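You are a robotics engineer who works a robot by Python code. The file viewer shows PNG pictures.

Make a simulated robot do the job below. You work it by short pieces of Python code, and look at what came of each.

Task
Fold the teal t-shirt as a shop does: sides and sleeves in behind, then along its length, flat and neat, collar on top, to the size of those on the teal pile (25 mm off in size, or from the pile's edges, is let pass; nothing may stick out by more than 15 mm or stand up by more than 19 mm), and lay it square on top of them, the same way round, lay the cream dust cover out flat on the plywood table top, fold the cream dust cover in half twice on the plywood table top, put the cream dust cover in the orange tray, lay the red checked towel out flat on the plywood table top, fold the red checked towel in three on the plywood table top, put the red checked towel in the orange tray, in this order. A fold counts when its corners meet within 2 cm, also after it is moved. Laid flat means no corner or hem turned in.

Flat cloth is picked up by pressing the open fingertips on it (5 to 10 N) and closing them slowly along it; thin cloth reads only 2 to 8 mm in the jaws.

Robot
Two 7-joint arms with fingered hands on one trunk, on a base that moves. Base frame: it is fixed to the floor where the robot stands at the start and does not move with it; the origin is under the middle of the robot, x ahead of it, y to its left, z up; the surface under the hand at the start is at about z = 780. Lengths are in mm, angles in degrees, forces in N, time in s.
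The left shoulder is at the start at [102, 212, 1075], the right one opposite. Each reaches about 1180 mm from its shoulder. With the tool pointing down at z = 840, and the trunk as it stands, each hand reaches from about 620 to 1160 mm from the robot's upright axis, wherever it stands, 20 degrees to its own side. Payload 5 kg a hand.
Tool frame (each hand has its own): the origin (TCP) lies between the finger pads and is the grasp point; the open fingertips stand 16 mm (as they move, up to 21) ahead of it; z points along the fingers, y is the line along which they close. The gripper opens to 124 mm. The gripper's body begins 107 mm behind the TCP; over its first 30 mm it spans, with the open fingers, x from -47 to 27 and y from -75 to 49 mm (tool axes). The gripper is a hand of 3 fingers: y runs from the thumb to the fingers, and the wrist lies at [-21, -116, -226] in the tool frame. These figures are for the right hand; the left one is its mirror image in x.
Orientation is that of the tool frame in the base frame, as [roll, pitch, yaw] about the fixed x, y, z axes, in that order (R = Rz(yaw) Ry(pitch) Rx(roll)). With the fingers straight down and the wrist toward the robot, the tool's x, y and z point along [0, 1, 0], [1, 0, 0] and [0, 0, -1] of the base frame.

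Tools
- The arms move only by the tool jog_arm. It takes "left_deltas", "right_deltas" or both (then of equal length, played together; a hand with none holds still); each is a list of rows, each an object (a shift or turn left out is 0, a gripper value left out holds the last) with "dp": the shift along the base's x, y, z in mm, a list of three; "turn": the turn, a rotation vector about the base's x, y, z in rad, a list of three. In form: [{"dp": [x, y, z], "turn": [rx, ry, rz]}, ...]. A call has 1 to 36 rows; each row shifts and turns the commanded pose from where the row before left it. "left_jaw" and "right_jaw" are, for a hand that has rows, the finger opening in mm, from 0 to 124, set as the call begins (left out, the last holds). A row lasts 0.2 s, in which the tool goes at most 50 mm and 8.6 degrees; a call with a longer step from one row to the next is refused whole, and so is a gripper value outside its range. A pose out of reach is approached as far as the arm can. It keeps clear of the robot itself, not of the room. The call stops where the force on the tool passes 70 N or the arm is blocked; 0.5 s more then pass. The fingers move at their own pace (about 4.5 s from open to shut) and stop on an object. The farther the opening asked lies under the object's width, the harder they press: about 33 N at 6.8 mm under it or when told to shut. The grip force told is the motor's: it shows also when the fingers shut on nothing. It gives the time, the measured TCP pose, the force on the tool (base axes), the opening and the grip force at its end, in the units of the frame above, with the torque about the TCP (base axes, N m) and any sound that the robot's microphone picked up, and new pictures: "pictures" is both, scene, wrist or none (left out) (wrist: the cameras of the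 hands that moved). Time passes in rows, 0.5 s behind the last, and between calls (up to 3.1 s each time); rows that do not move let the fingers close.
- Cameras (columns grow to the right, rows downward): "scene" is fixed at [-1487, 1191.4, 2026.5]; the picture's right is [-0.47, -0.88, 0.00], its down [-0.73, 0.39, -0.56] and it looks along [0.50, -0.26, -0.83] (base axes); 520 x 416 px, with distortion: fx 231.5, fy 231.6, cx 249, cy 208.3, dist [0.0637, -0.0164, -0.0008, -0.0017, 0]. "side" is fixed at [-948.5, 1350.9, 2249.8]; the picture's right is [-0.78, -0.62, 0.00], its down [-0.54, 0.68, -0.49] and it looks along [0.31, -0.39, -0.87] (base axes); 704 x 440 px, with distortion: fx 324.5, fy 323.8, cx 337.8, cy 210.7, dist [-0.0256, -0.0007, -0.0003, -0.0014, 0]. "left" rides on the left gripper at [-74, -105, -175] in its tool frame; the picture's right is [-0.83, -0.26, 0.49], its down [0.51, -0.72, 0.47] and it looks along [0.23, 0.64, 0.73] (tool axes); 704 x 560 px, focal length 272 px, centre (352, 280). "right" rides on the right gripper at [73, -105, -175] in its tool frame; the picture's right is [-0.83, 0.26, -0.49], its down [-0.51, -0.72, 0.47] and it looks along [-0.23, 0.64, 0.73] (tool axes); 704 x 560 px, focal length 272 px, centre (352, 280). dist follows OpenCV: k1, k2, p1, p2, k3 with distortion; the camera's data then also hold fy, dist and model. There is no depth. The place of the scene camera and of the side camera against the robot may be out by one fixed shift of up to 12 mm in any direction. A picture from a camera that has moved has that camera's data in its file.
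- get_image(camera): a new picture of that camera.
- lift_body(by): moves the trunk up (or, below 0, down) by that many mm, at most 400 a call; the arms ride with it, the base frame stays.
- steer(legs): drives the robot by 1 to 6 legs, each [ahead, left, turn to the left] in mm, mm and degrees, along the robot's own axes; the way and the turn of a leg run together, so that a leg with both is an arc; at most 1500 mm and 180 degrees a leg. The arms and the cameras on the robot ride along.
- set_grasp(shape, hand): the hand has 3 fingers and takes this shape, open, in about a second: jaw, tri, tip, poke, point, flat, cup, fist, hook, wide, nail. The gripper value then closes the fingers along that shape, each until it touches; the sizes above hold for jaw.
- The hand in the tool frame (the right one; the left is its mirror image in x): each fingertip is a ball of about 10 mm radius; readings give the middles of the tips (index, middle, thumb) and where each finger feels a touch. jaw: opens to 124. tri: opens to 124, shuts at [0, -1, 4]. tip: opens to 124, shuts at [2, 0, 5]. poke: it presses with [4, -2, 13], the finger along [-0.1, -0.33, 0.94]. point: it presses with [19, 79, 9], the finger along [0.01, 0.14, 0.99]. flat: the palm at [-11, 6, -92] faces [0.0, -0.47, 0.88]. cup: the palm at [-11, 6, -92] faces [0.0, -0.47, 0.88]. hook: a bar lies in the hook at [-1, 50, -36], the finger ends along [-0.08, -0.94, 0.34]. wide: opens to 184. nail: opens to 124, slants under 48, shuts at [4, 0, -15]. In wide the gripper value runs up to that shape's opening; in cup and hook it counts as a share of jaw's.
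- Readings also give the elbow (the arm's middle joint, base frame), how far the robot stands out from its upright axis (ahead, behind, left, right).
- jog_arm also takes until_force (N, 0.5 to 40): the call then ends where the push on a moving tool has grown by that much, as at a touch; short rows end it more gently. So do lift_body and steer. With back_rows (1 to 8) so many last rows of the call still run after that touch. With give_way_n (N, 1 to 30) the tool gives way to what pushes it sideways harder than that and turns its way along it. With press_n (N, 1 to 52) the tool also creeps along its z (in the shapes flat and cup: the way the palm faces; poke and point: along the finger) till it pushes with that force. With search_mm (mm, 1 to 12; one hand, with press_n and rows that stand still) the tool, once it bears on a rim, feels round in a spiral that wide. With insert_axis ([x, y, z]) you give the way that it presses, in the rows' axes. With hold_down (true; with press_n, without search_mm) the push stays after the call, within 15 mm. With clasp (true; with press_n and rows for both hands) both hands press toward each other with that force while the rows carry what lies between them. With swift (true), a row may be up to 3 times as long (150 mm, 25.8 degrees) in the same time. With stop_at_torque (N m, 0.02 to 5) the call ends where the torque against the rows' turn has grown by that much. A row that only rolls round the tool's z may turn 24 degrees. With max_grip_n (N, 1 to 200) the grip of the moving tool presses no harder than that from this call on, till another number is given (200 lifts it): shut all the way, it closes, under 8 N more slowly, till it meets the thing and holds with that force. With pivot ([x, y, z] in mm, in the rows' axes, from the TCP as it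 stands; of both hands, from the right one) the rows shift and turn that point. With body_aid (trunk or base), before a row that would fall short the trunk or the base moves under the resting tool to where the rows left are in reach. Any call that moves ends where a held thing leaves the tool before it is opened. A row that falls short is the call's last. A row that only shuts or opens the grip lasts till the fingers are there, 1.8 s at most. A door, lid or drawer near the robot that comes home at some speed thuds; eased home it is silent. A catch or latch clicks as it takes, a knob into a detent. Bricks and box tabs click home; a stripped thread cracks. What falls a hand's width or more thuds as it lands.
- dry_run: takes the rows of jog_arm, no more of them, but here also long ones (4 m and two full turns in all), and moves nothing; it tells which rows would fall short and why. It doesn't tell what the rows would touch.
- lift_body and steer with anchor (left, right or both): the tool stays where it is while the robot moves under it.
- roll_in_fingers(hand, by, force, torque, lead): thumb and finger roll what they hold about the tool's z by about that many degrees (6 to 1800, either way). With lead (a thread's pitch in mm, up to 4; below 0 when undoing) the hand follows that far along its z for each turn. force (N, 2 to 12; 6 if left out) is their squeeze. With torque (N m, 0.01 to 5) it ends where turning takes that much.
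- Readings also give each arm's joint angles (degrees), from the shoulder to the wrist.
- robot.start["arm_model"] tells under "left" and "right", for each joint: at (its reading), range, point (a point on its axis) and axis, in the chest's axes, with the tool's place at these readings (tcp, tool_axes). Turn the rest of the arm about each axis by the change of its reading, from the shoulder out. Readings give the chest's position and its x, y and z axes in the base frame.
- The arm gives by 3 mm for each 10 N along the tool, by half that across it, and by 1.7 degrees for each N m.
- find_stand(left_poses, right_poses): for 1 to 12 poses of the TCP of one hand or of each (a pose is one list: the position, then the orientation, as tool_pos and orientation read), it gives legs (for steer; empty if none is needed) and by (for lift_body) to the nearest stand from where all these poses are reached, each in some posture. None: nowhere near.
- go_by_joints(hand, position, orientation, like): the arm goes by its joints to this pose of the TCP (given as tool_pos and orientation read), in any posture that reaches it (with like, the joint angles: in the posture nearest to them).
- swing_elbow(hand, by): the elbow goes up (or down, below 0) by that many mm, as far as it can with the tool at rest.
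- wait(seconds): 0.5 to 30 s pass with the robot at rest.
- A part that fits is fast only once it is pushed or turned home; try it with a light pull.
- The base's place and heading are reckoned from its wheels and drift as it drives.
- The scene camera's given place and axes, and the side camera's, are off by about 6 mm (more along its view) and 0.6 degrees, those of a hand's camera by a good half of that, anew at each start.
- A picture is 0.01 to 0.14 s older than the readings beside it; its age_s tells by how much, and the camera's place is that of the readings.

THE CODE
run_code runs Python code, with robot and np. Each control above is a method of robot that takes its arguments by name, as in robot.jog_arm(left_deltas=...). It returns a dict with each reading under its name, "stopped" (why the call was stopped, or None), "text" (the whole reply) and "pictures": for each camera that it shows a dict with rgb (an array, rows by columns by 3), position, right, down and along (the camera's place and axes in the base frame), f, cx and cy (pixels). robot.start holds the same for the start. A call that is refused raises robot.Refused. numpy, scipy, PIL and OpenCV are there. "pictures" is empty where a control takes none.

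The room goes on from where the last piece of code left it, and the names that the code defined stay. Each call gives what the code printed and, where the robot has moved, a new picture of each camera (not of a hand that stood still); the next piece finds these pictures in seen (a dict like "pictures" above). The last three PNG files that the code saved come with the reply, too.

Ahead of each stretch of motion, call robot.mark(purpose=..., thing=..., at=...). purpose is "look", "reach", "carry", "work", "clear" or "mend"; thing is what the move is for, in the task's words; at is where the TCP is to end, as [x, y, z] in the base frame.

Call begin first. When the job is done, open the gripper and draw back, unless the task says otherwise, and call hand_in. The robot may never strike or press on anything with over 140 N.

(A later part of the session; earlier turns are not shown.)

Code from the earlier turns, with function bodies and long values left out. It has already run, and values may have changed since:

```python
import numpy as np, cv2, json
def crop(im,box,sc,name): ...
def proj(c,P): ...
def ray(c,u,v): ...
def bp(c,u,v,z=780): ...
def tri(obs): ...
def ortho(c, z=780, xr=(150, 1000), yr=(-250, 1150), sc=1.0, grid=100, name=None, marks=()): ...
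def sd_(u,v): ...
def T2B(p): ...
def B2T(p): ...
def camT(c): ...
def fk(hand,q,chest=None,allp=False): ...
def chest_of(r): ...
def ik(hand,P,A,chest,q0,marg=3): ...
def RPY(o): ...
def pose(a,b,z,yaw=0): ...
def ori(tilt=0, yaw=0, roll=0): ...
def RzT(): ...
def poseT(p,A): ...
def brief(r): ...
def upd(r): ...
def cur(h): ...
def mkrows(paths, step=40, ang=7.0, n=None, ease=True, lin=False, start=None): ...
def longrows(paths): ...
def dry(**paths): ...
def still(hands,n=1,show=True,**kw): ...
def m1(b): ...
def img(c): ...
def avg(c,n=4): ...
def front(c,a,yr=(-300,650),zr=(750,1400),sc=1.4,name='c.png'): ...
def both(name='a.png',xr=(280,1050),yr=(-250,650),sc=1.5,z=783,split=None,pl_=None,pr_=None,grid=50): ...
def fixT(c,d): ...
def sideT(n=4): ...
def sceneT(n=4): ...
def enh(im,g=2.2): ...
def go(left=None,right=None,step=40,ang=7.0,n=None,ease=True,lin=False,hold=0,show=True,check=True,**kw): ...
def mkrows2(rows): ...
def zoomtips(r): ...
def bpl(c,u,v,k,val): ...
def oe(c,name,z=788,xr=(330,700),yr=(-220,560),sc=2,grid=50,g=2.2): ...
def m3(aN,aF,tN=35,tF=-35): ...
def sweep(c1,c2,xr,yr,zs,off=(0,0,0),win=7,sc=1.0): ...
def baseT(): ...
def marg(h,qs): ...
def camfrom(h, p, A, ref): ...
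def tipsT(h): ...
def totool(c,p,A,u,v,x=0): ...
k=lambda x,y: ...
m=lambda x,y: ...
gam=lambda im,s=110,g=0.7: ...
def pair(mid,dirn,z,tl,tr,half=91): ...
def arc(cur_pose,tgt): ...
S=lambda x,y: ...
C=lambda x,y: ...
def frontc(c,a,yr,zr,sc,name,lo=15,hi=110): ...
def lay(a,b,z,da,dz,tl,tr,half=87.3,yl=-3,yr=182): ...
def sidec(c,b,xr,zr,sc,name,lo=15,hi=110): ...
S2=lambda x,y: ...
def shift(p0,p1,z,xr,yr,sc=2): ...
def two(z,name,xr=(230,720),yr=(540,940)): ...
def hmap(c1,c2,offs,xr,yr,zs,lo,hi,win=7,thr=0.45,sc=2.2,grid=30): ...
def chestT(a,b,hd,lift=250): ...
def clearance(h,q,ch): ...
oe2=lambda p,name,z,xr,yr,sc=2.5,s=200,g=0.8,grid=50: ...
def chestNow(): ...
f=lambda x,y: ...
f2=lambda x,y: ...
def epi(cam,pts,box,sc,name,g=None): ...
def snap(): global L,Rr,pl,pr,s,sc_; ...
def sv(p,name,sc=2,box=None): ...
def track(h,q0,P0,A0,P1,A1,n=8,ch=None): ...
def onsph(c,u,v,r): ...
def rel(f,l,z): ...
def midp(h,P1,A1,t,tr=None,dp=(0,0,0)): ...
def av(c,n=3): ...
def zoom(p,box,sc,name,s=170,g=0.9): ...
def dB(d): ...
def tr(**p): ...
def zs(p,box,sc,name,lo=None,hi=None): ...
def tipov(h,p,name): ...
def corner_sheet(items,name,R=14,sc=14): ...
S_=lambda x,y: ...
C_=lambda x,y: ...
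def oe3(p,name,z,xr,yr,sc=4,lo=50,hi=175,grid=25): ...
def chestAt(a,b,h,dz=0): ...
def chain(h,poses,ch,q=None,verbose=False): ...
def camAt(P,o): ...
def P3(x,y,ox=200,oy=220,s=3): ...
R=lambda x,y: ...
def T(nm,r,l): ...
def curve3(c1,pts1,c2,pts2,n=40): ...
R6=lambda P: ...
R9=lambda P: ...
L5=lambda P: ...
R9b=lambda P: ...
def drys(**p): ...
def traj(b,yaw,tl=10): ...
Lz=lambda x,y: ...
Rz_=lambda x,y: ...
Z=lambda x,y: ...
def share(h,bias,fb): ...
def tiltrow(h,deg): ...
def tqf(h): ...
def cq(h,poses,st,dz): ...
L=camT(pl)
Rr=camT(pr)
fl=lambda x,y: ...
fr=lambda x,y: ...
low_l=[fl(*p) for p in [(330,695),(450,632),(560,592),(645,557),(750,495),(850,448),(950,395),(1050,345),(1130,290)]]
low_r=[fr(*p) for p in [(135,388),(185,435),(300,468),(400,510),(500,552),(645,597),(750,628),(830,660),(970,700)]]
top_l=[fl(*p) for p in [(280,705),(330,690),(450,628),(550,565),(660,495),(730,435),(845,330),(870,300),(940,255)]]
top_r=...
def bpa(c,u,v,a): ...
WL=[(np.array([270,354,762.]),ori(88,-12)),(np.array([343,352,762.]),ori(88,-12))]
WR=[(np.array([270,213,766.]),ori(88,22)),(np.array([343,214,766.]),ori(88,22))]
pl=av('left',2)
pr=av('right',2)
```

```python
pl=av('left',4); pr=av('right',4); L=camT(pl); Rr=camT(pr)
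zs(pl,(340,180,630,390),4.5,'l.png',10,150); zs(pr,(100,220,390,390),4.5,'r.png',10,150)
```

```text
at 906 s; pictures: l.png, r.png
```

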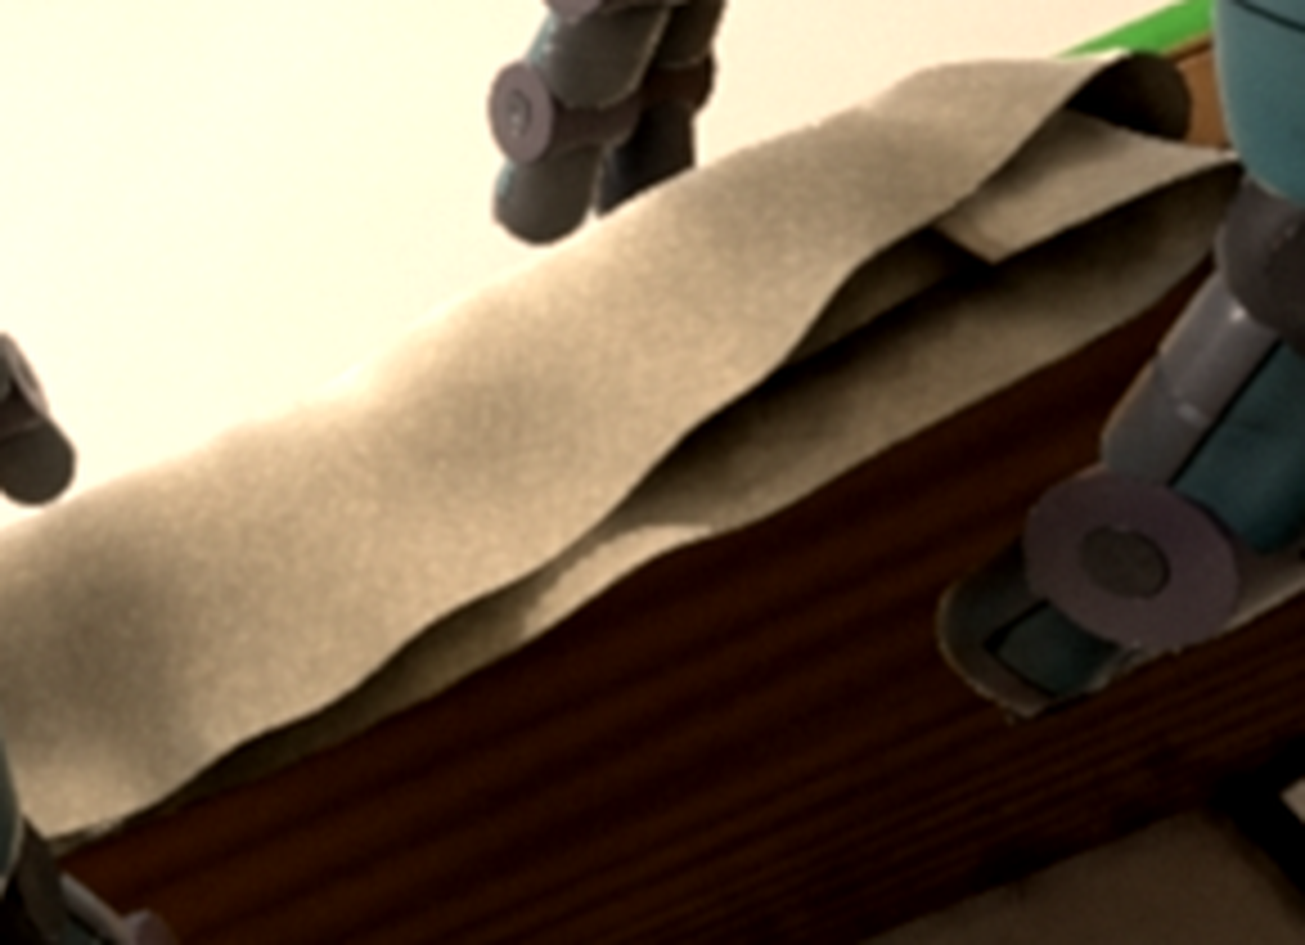

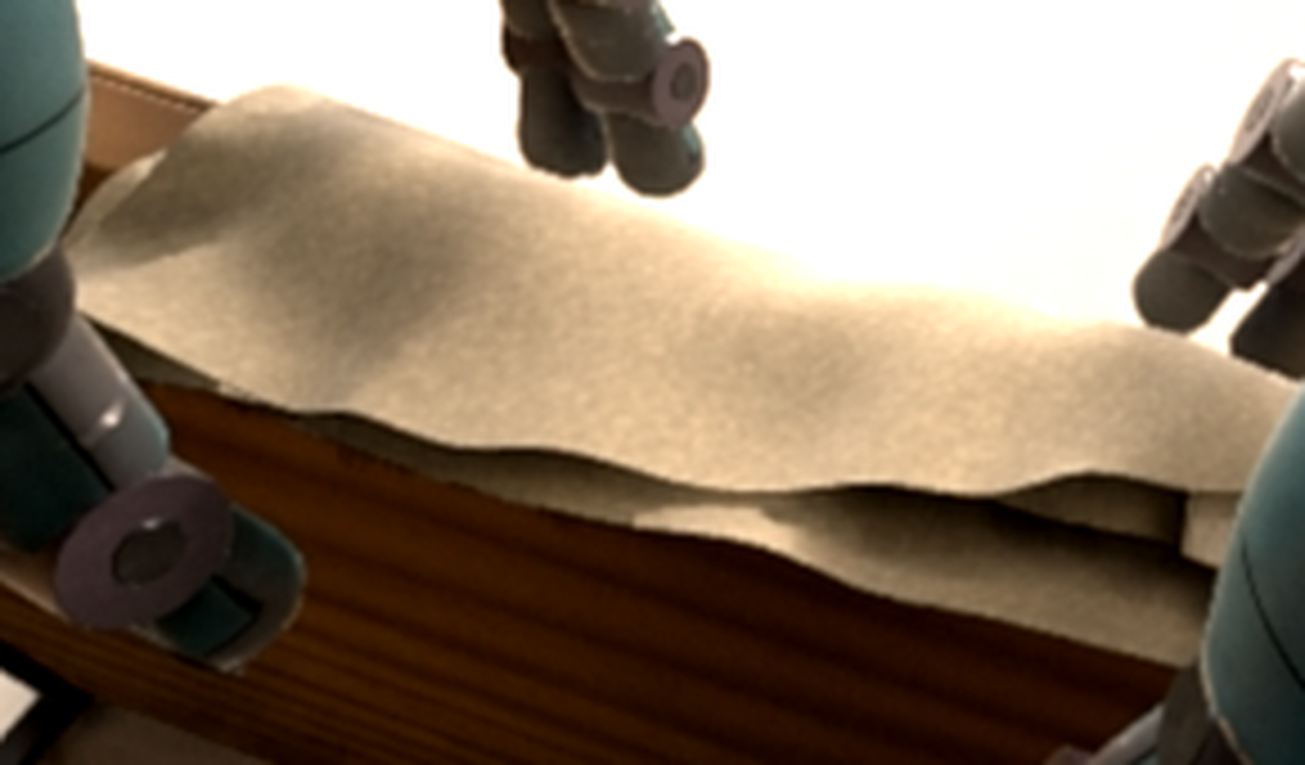

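```python
fl=lambda x,y:(340+x/4.5-2,180+y/4.5); fr=lambda x,y:(100+x/4.5,220+y/4.5)
for n,a,b in (('spot',(520,640),(635,525)),('inner corner',(995,262),(1183,555)),('top b245',(775,372),(985,494)),('top',(850,275),(1090,472)),('top mid',(440,620),(540,450)),('top l',(55,838),(300,412))):
    print(n,tri([(L,*fl(*a)),(Rr,*fr(*b))]))
print('low right', [bpa(L,*fl(*p),315) for p in [(900,445),(1050,365),(1180,280)]])
print('low left', [bpa(Rr,*fr(*p),315) for p in [(140,380),(220,395),(330,440)]])
```

```text
spot (array([316.10692017, 282.43392558, 728.13902781]), [array([0.7, 1.2]), array([ 0.5, -1.2])])
inner corner (array([301.15534408, 208.3937085 , 743.42648325]), [array([1.3, 1.7]), array([ 0.5, -1.9])])
top b245 (array([305.91193578, 236.95603544, 744.54021787]), [array([0.7, 1.1]), array([ 0.3, -1.1])])
top (array([299.8921126 , 223.84367243, 749.88270066]), [array([0.8, 1.3]), array([ 0.4, -1.4])])
top mid (array([300.85433899, 292.88153589, 728.17392392]), [array([0.9, 1.6]), array([ 0.6, -1.7])])
top l (array([349.63294717, 358.29240415, 740.74361761]), [array([1. , 1.9]), array([ 0.8, -1.9])])
low right [array([315. , 226.3, 732.9]), array([315. , 203.9, 735. ]), array([315. , 182.8, 738.9])]
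low left [array([315. , 355.6, 723.6]), array([315. , 344.5, 725.2]), array([315. , 326.6, 724.3])]
at 906 s; pictures: none, as the robot has not moved
```

```python
AL=ori(88,-12); AR=ori(88,22)
WL=[(np.array([340,352,770.]),AL),(np.array([322,352,777.]),AL),(np.array([305,352,792.]),AL),(np.array([302,352,806.]),AL)]
WR=[(np.array([341,214,779.]),AR),(np.array([323,214,785.]),AR),(np.array([306,214,797.]),AR),(np.array([303,214,809.]),AR)]
go(left=WL,right=WR,step=7,left_jaw=90,right_jaw=90)
print(tipsT('left'),tipsT('right'))
pl=av('left',3); pr=av('right',3); L=camT(pl); Rr=camT(pr)
zs(pl,(280,220,660,480),3.4,'l.png',10,150); zs(pr,(60,220,440,480),3.4,'r.png',10,150)
```

```text
stopped: None | t 909.2
left T [302.1 352.1 805.8] ori [92.2, 0.2, 83.9] F [0.0, 1.0, 0.6] open 89.7 grip 0.1 q [53.2, 52.5, -65.5, 113.6, -103.8, -63.3, 135.8] elb [-190.  741.  843.]
right T [302.7 214.  808.6] ori [92.1, -0.1, 118.2] F [4.1, 3.2, -3.0] open 90.9 grip 0.0 q [72.7, 41.0, -91.6, 113.6, -91.6, -78.4, 117.0] elb [  47. -310.  838.]
[[306.9 342.5 859.6]
 [312.2 366.9 859.9]
 [304.5 352.3 749.6]] [[305.4 224.6 862.3]
 [315.  201.6 863.9]
 [304.2 214.4 751.8]]
at 909 s; pictures: scene, right, left, side, l.png, r.png
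```

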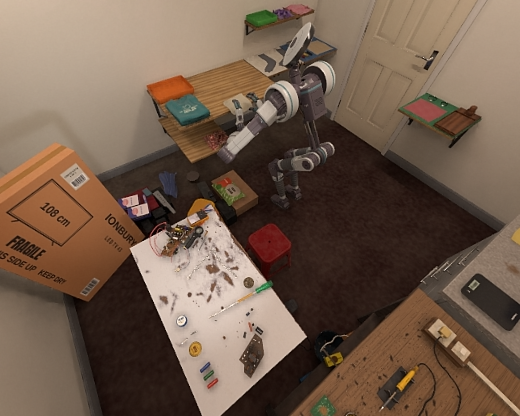

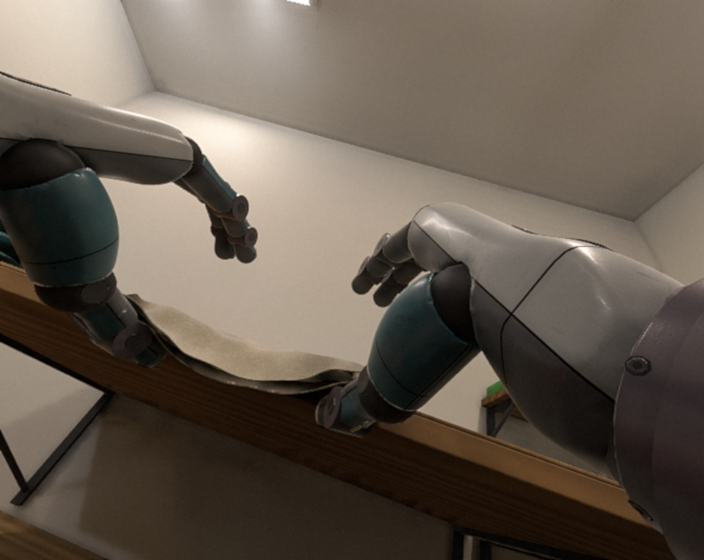

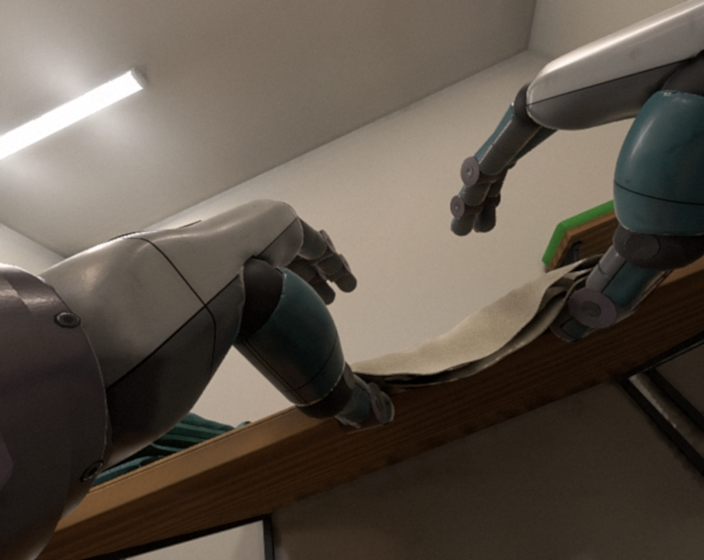

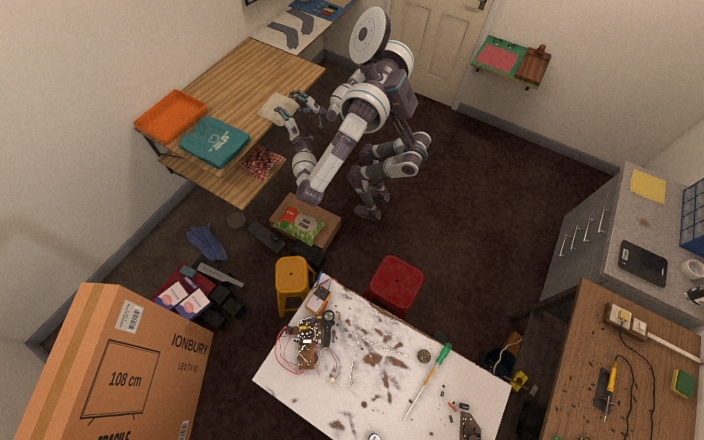

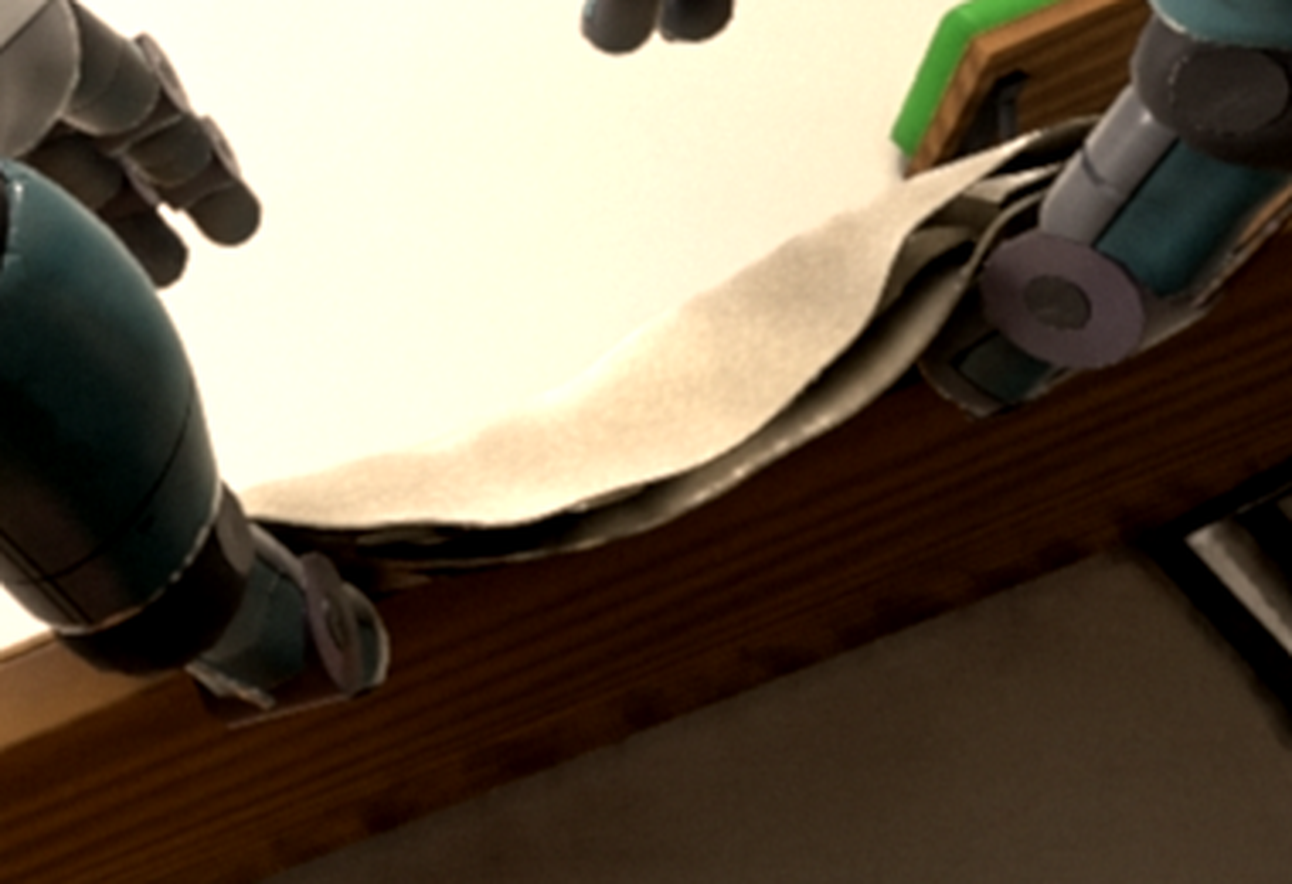

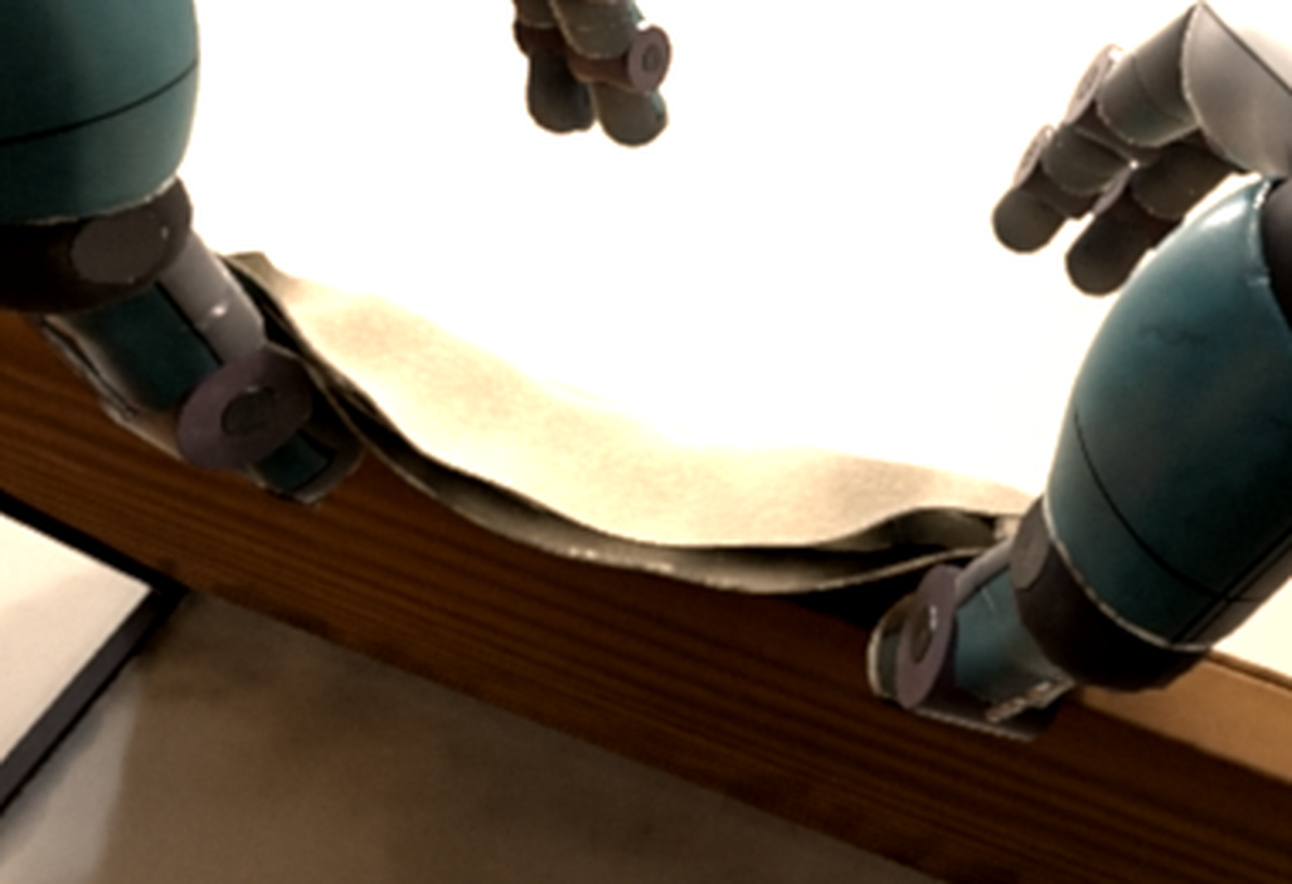

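```python
robot.mark(purpose='reach',thing='cream dust cover',at=list(map(float,T2B(np.array([302,214,787.])))))
rl=[{'dp':dB([0,0,-19/14])}]*14+[{'dp':[0,0,0]}]*5; rr=[{'dp':dB([0,0,-22/14])}]*14+[{'dp':[0,0,0]}]*5
r=upd(robot.jog_arm(left_deltas=rl,right_deltas=rr,left_jaw=0,right_jaw=0)); brief(r)
print(tipsT('left'),tipsT('right'))
pl=av('left',3); pr=av('right',3); L=camT(pl); Rr=camT(pr)
zs(pl,(280,180,660,440),3.4,'l.png',10,170); zs(pr,(60,180,440,440),3.4,'r.png',10,170)
```

```text
stopped: None | t 913.4
left T [301.8 351.9 786.6] ori [92.1, 0.2, 83.9] F [0.0, 0.7, 1.9] open 0.0 grip 33.5 q [53.2, 51.6, -66.9, 111.0, -105.3, -64.8, 137.4] elb [-187.  736.  838.]
right T [302.6 214.3 788. ] ori [91.9, 0.0, 118.2] F [4.4, 2.9, -0.3] open 0.0 grip 32.4 q [71.5, 40.1, -91.9, 110.7, -93.3, -79.1, 119.0] elb [  43. -304.  830.]
[[305.6 342.5 792.4]
 [310.7 359.6 793.6]
 [306.7 350.8 773.9]] [[303.3 225.4 793. ]
 [311.7 202.6 793.8]
 [304.8 215.6 774.8]]
at 914 s; pictures: scene, right, left, side, l.png, r.png
```

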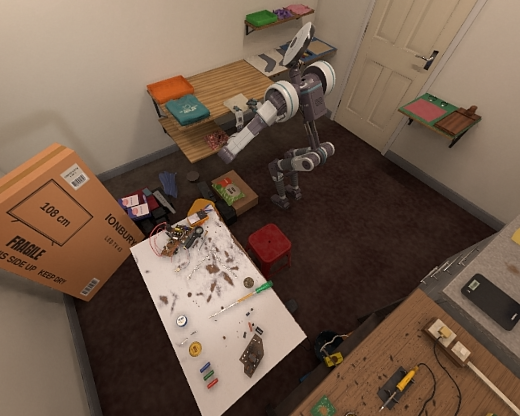

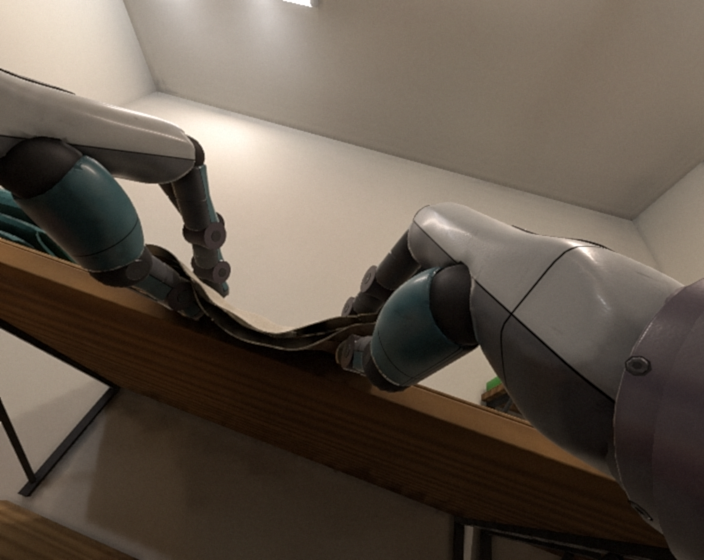

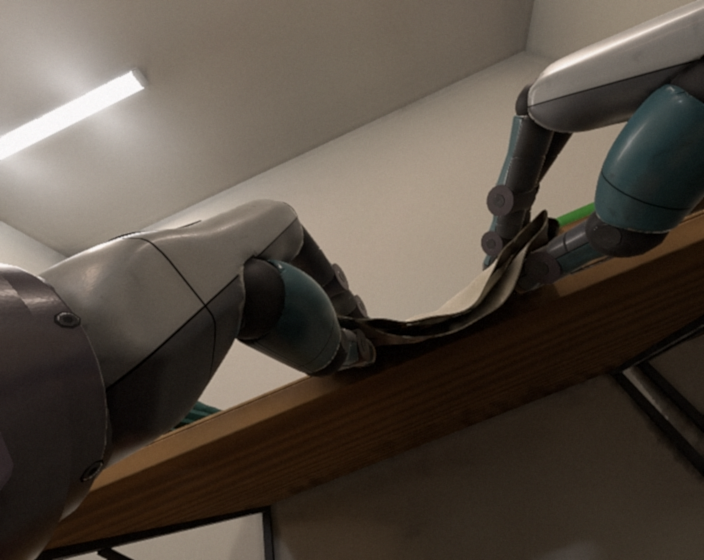

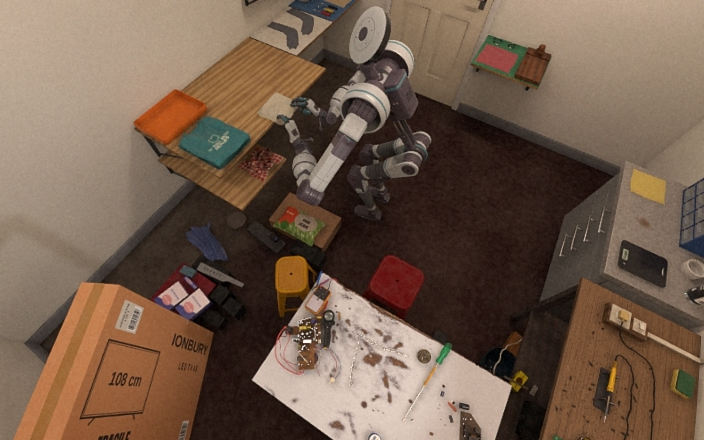

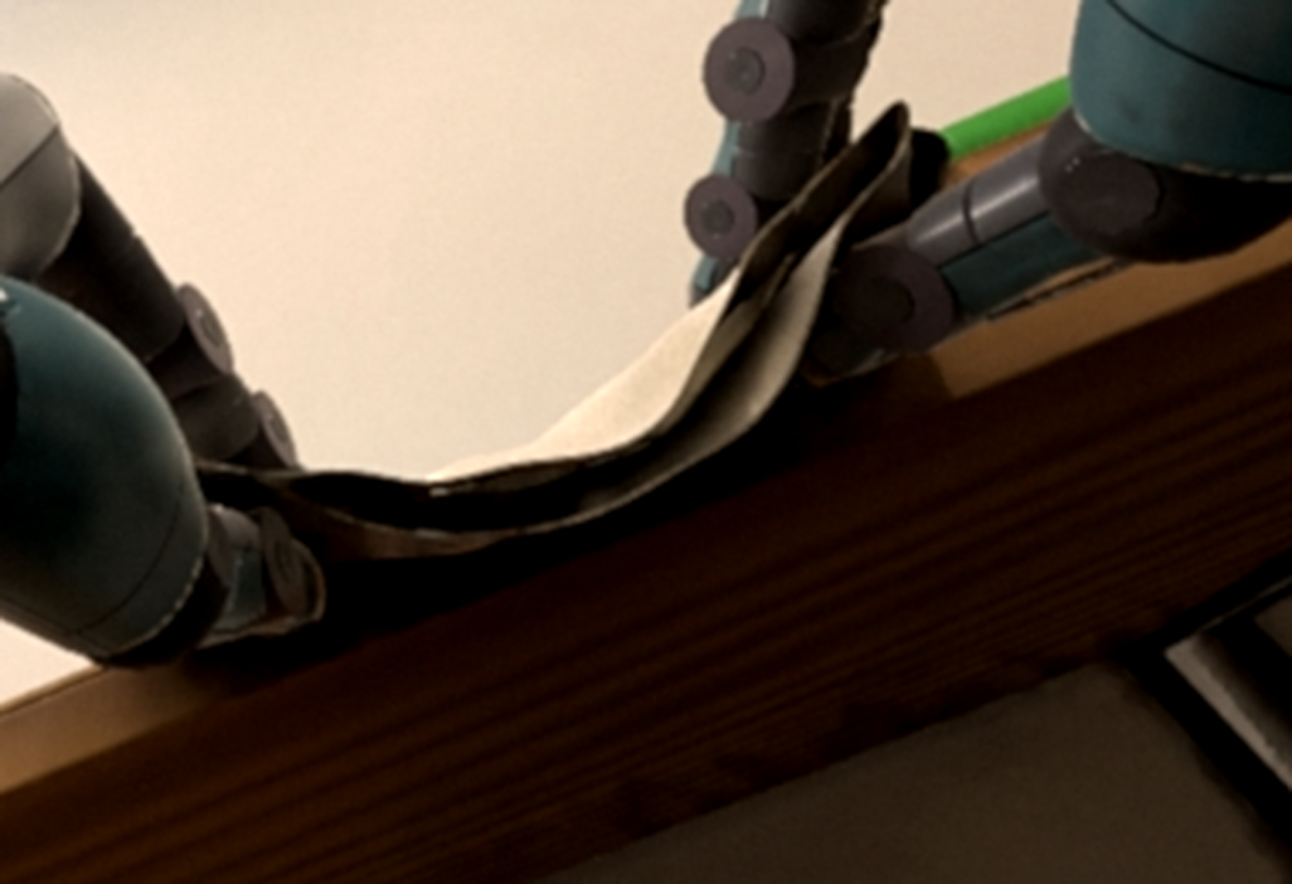

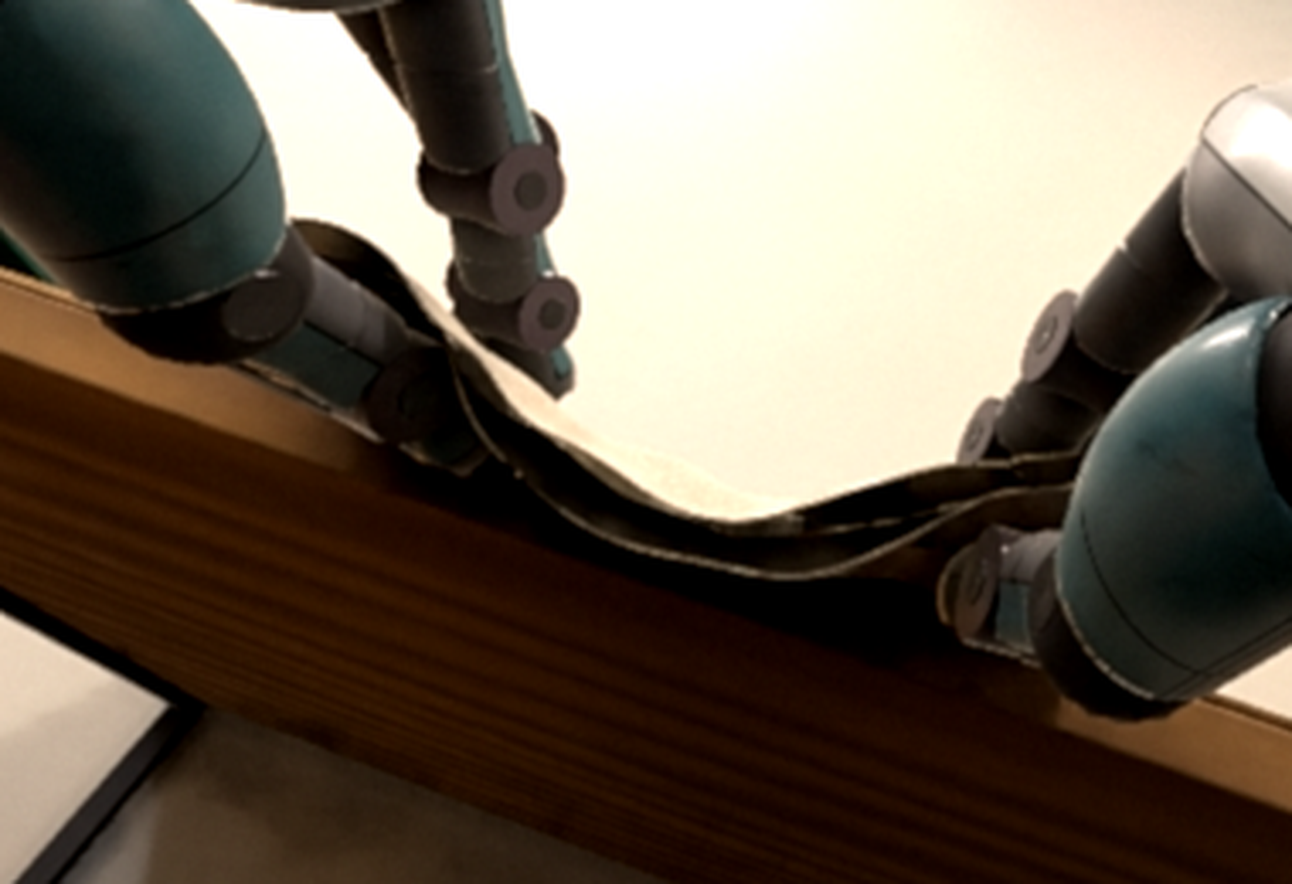

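```python
WL=[(np.array([308,352,825.]),ori(80,-12)),(np.array([365,352,905.]),ori(52,-12)),(np.array([440,352,970.]),ori(30,-12)),(np.array([460,352,1010.]),ori(20,-12))]
WR=[(np.array([309,214,826.]),ori(80,22)),(np.array([366,214,906.]),ori(52,21)),(np.array([441,214,971.]),ori(30,20)),(np.array([461,214,1011.]),ori(20,20))]
print(drys(left=WL,right=WR))
ql=cq('left',WL,baseT(),60); qr=cq('right',WR,baseT(),60); print(ql[-1],qr[-1])
for st in ((40,155,13),(60,160,16),(20,160,20)):
  for dz in (120,180):
    PL=[([800,500,1080],ori(20,-5)),([900,750,1060],ori(20,-5)),([965,750,970],ori(22,-5)),([800,750,815],ori(15,-5))]
    PR=[([800,362,1080],ori(20,27)),([900,612,1060],ori(20,27)),([965,612,970],ori(22,27)),([800,612,815],ori(15,27))]
    o1=chain('left',[(np.array(p,float),A) for p,A in PL],chestAt(*st,dz),q=np.array(ql[-1][0],float)); o2=chain('right',[(np.array(p,float),A) for p,A in PR],chestAt(*st,dz),q=np.array(qr[-1][0],float))
    print(st,dz,[(int(q[3]),round(float(e),1)) for q,e in o1],[(int(q[3]),round(float(e),1)) for q,e in o2])
```

```text
every row is in reach
([110, 52, -76, 115, 41, -58, 55], 0.0) ([113, 41, -79, 116, 34, -70, 67], 0.0)
(40, 155, 13) 120 [(115, 0.0), (79, 0.0), (65, 0.0), (84, 0.0)] [(116, 0.0), (72, 0.0), (59, 0.0), (75, 0.0)]
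(40, 155, 13) 180 [(114, 0.0), (78, 0.0), (62, 0.0), (80, 0.0)] [(115, 0.0), (71, 0.0), (56, 0.0), (70, 0.0)]
(60, 160, 16) 120 [(116, 0.0), (81, 0.0), (68, 0.0), (86, 0.0)] [(121, 0.0), (79, 0.0), (67, 0.0), (81, 0.0)]
(60, 160, 16) 180 [(116, 0.0), (80, 0.0), (65, 0.0), (82, 0.0)] [(120, 0.0), (78, 0.0), (64, 0.0), (76, 0.0)]
(20, 160, 20) 120 [(108, 0.0), (71, 0.0), (54, 0.0), (78, 0.0)] [(118, 0.0), (76, 0.0), (64, 0.0), (79, 0.0)]
(20, 160, 20) 180 [(107, 0.0), (70, 0.0), (51, 0.0), (72, 0.0)] [(117, 0.0), (75, 0.0), (60, 0.0), (74, 0.0)]
at 914 s; pictures: scene, side
```

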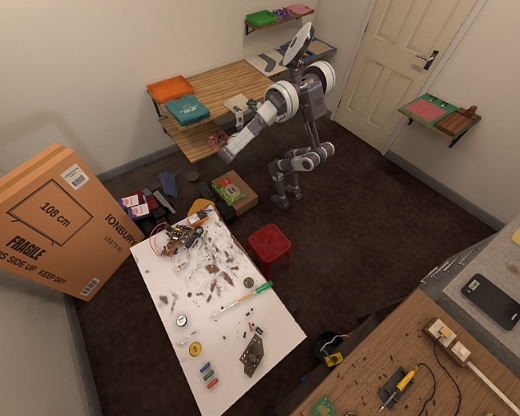

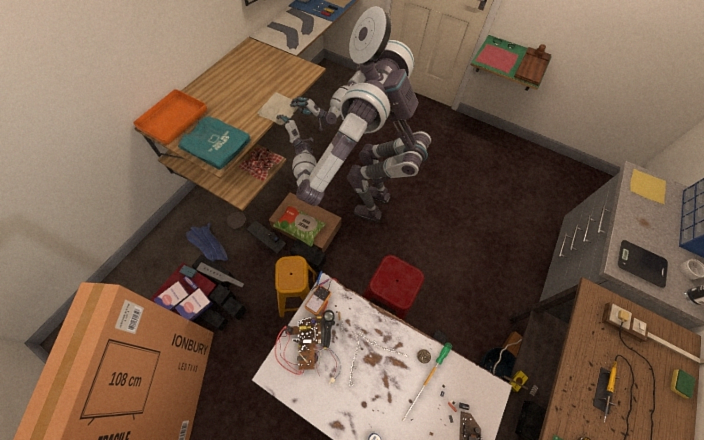

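```python
robot.mark(purpose='carry',thing='cream dust cover',at=list(map(float,T2B(np.array([800,612,815.])))))
go(left=WL,right=WR,step=18,ang=4.5)
pl=av('left',3); pr=av('right',3); L=camT(pl); Rr=camT(pr)
sv(pl,'l.png',1.5); sv(pr,'r.png',1.5)
```

```text
stopped: None | t 917.9
left T [ 460.3  351.2 1010.4] ori [159.7, 0.0, 84.3] F [0.7, -2.7, 0.1] open 0.0 grip 33.5 q [112.1, 50.5, -70.2, 115.0, 46.1, -62.6, 50.7] elb [  16.  752. 1084.]
right T [ 460.7  214.9 1011. ] ori [160.2, -0.3, 116.6] F [0.6, 3.4, -0.6] open 0.0 grip 33.1 q [115.0, 40.2, -73.8, 115.7, 39.4, -73.2, 62.5] elb [ 188. -289. 1090.]
at 918 s; pictures: scene, right, left, side, l.png, r.png
```

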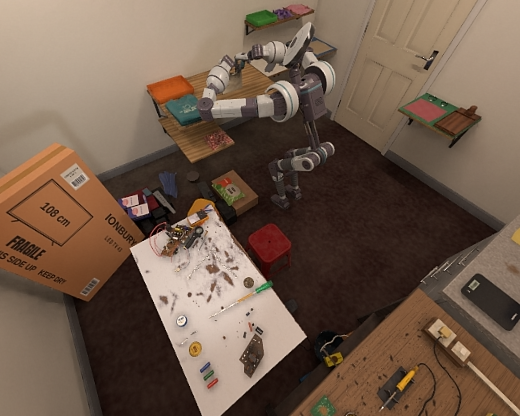

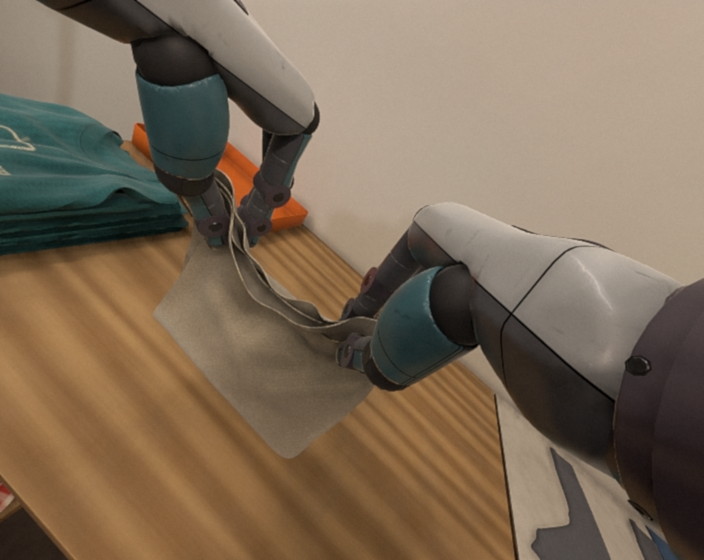

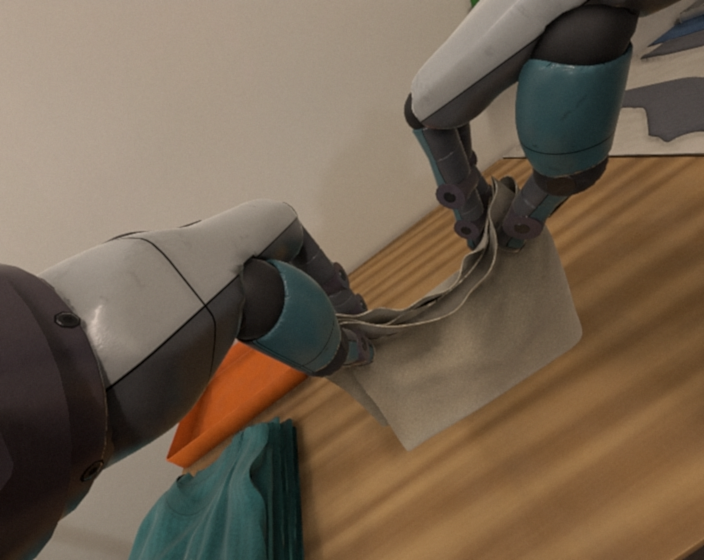

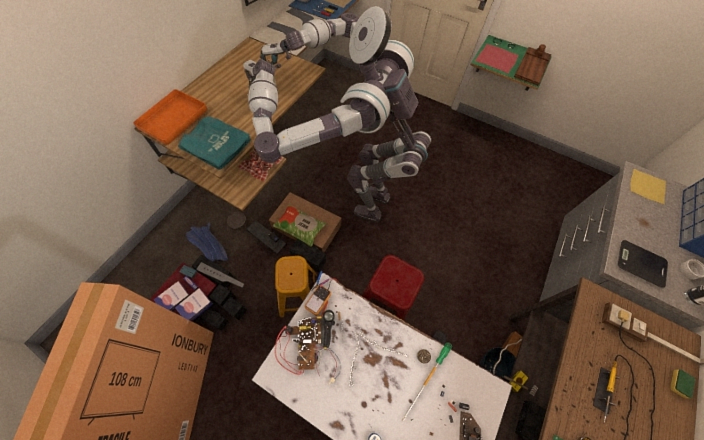

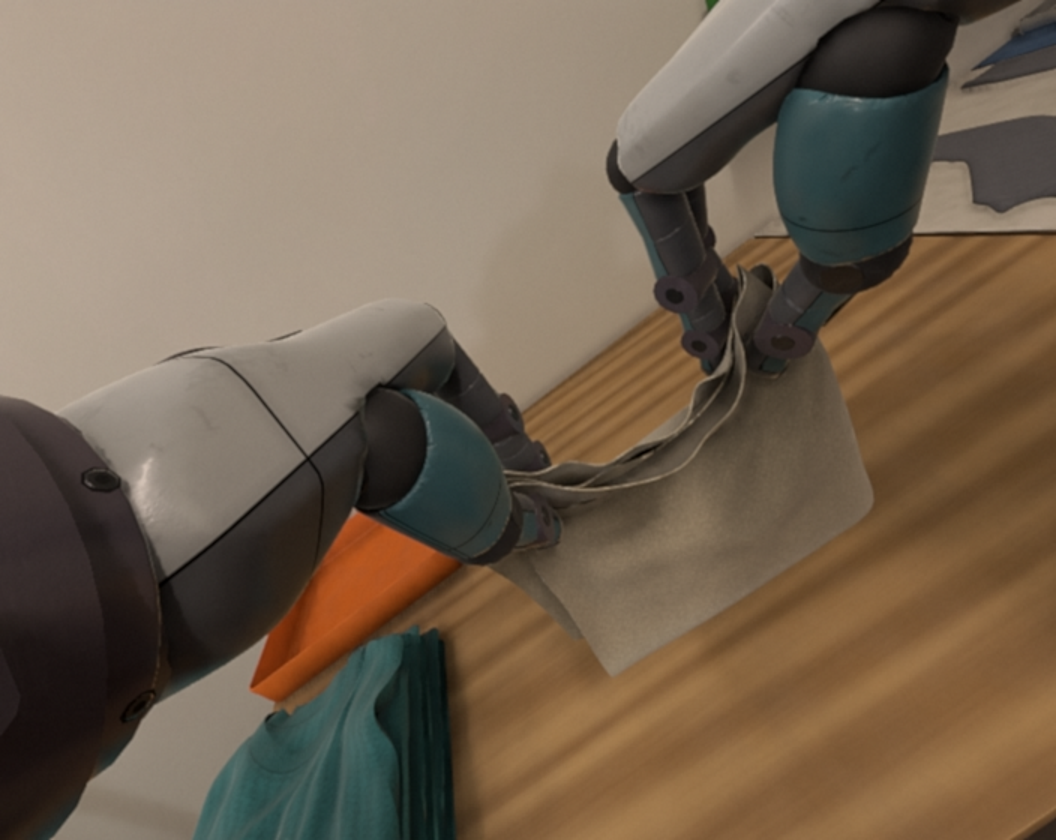

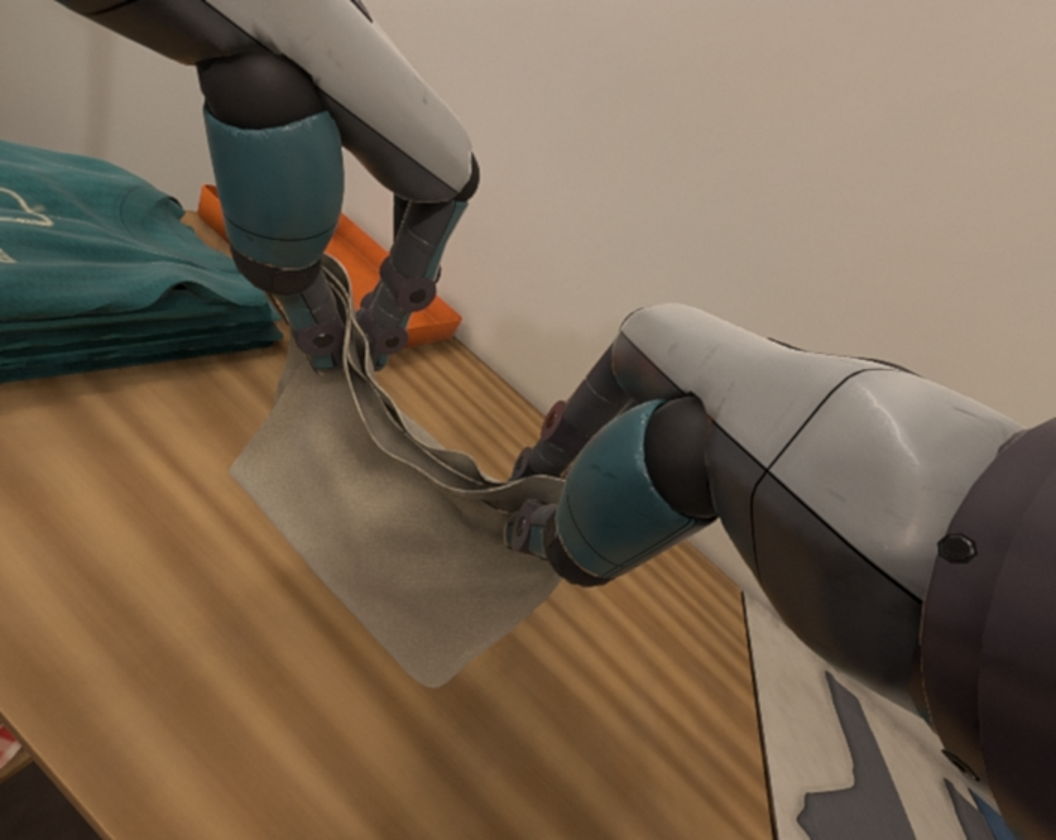

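```python
for a,b in (((612,676),(231,472)),((870,510),(432,687))):
    print(tri([(L,a[0]/1.5-2,a[1]/1.5),(Rr,b[0]/1.5,b[1]/1.5)]))
r=upd(robot.jog_arm(left_deltas=[{'dp':dB([-5,4,0])}]*2,right_deltas=[{'dp':dB([-5,5.5,0])}]*2)); brief(r)
r=upd(robot.lift_body(by=100)); brief(r)
print(baseT(), arc(baseT(),(35,150,14)))
```

```text
(array([450.46237243, 384.6526194 , 865.06367486]), [array([-0.6, -1.3]), array([-1.1,  0.7])])
(array([451.7711917 , 180.70092619, 844.77293082]), [array([0.1, 0.1]), array([ 0.1, -0.2])])
stopped: None | t 919.1
left T [ 450.3  359.6 1008.8] ori [159.6, 0.0, 84.4] F [0.7, -1.2, 0.3] open 0.0 grip 33.2 q [111.6, 52.1, -69.8, 116.6, 46.0, -62.4, 50.8] elb [   5.  759. 1083.]
right T [ 451.8  224.8 1009.4] ori [160.2, -0.2, 116.3] F [0.4, 2.1, -0.8] open 0.0 grip 33.1 q [114.8, 39.1, -73.8, 116.5, 38.4, -74.9, 63.9] elb [ 193. -282. 1088.]
stopped: None | t 921.1
left T [ 451.2  360.1 1108.6] ori [159.6, -0.3, 84.3] F [0.9, -0.7, 0.3] open 0.0 grip 32.7 q [84.7, 40.7, -41.1, 114.0, 41.0, -75.1, 34.2] elb [  13.  697. 1052.]
right T [ 452.1  225.  1108.9] ori [160.4, -0.1, 116.2] F [0.6, 1.6, -0.3] open 0.0 grip 33.2 q [86.2, 26.6, -44.6, 114.0, 28.2, -87.4, 42.1] elb [ 166. -202. 1029.]
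(np.float64(-337.37424785582607), np.float64(150.02755374835536), 6.3) [366.81762877014125, -65.6985014291942, 7.7]
at 921 s; pictures: scene, right, left, side
```

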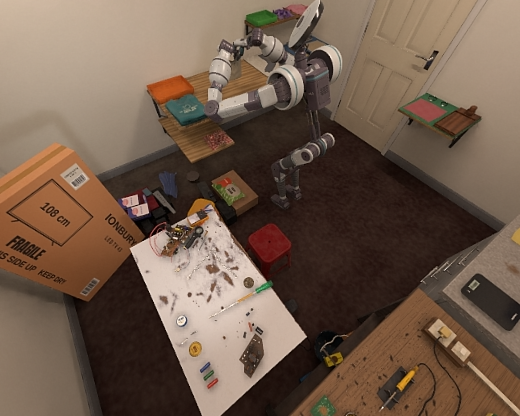

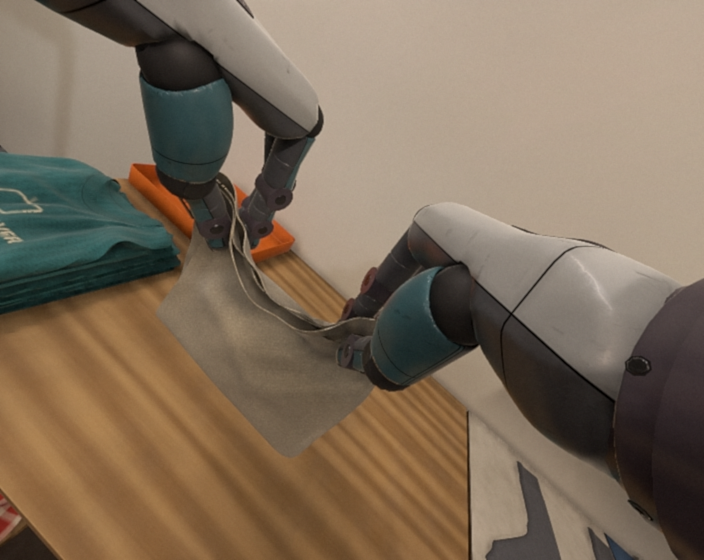

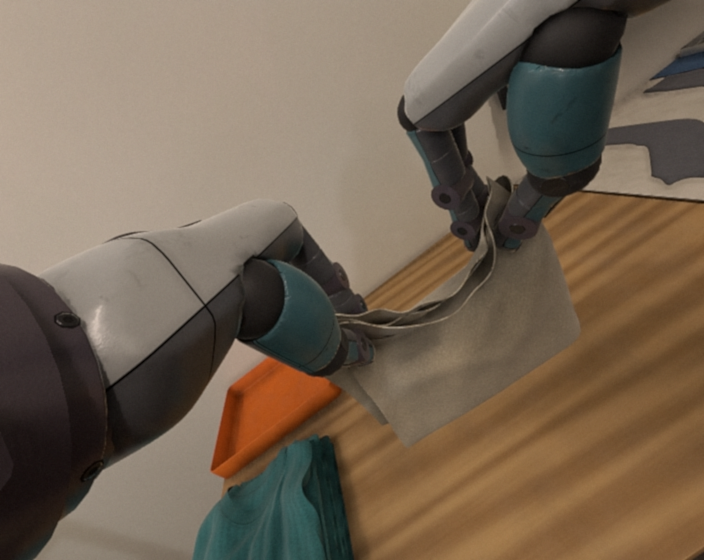

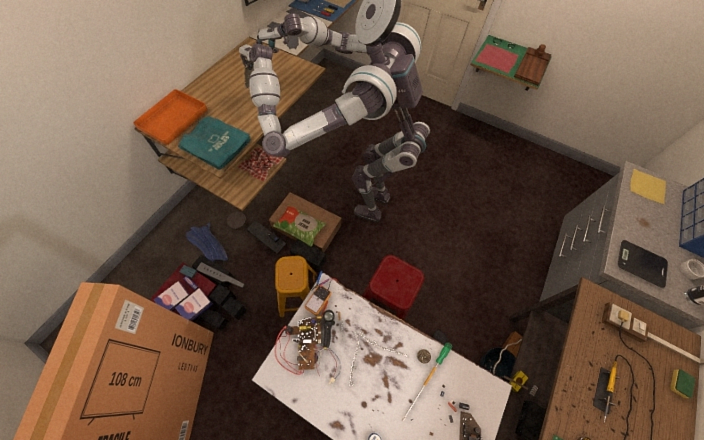

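```python
r=upd(robot.steer(legs=[arc(baseT(),(35,150,14))])); brief(r); print(baseT())
pl=av('left',3); pr=av('right',3); L=camT(pl); Rr=camT(pr)
sv(pl,'l.png',1.5); sv(pr,'r.png',1.5)
```

```text
stopped: None | t 924.6
left T [ 783.8  459.1 1108.2] ori [159.8, -0.3, 91.8] F [0.8, -0.6, 0.2] open 0.0 grip 33.1 q [84.8, 40.7, -41.2, 113.9, 41.1, -75.3, 34.3] elb [ 305.  736. 1053.]
right T [ 802.5  325.8 1108.3] ori [160.3, 0.0, 123.7] F [0.5, 1.8, -0.6] open 0.0 grip 33.4 q [86.3, 26.6, -44.7, 114.0, 28.1, -87.4, 42.1] elb [ 575. -135. 1029.]
(np.float64(31.59093526435731), np.float64(146.71943568976536), 13.7)
at 925 s; pictures: scene, right, left, side, l.png, r.png
```

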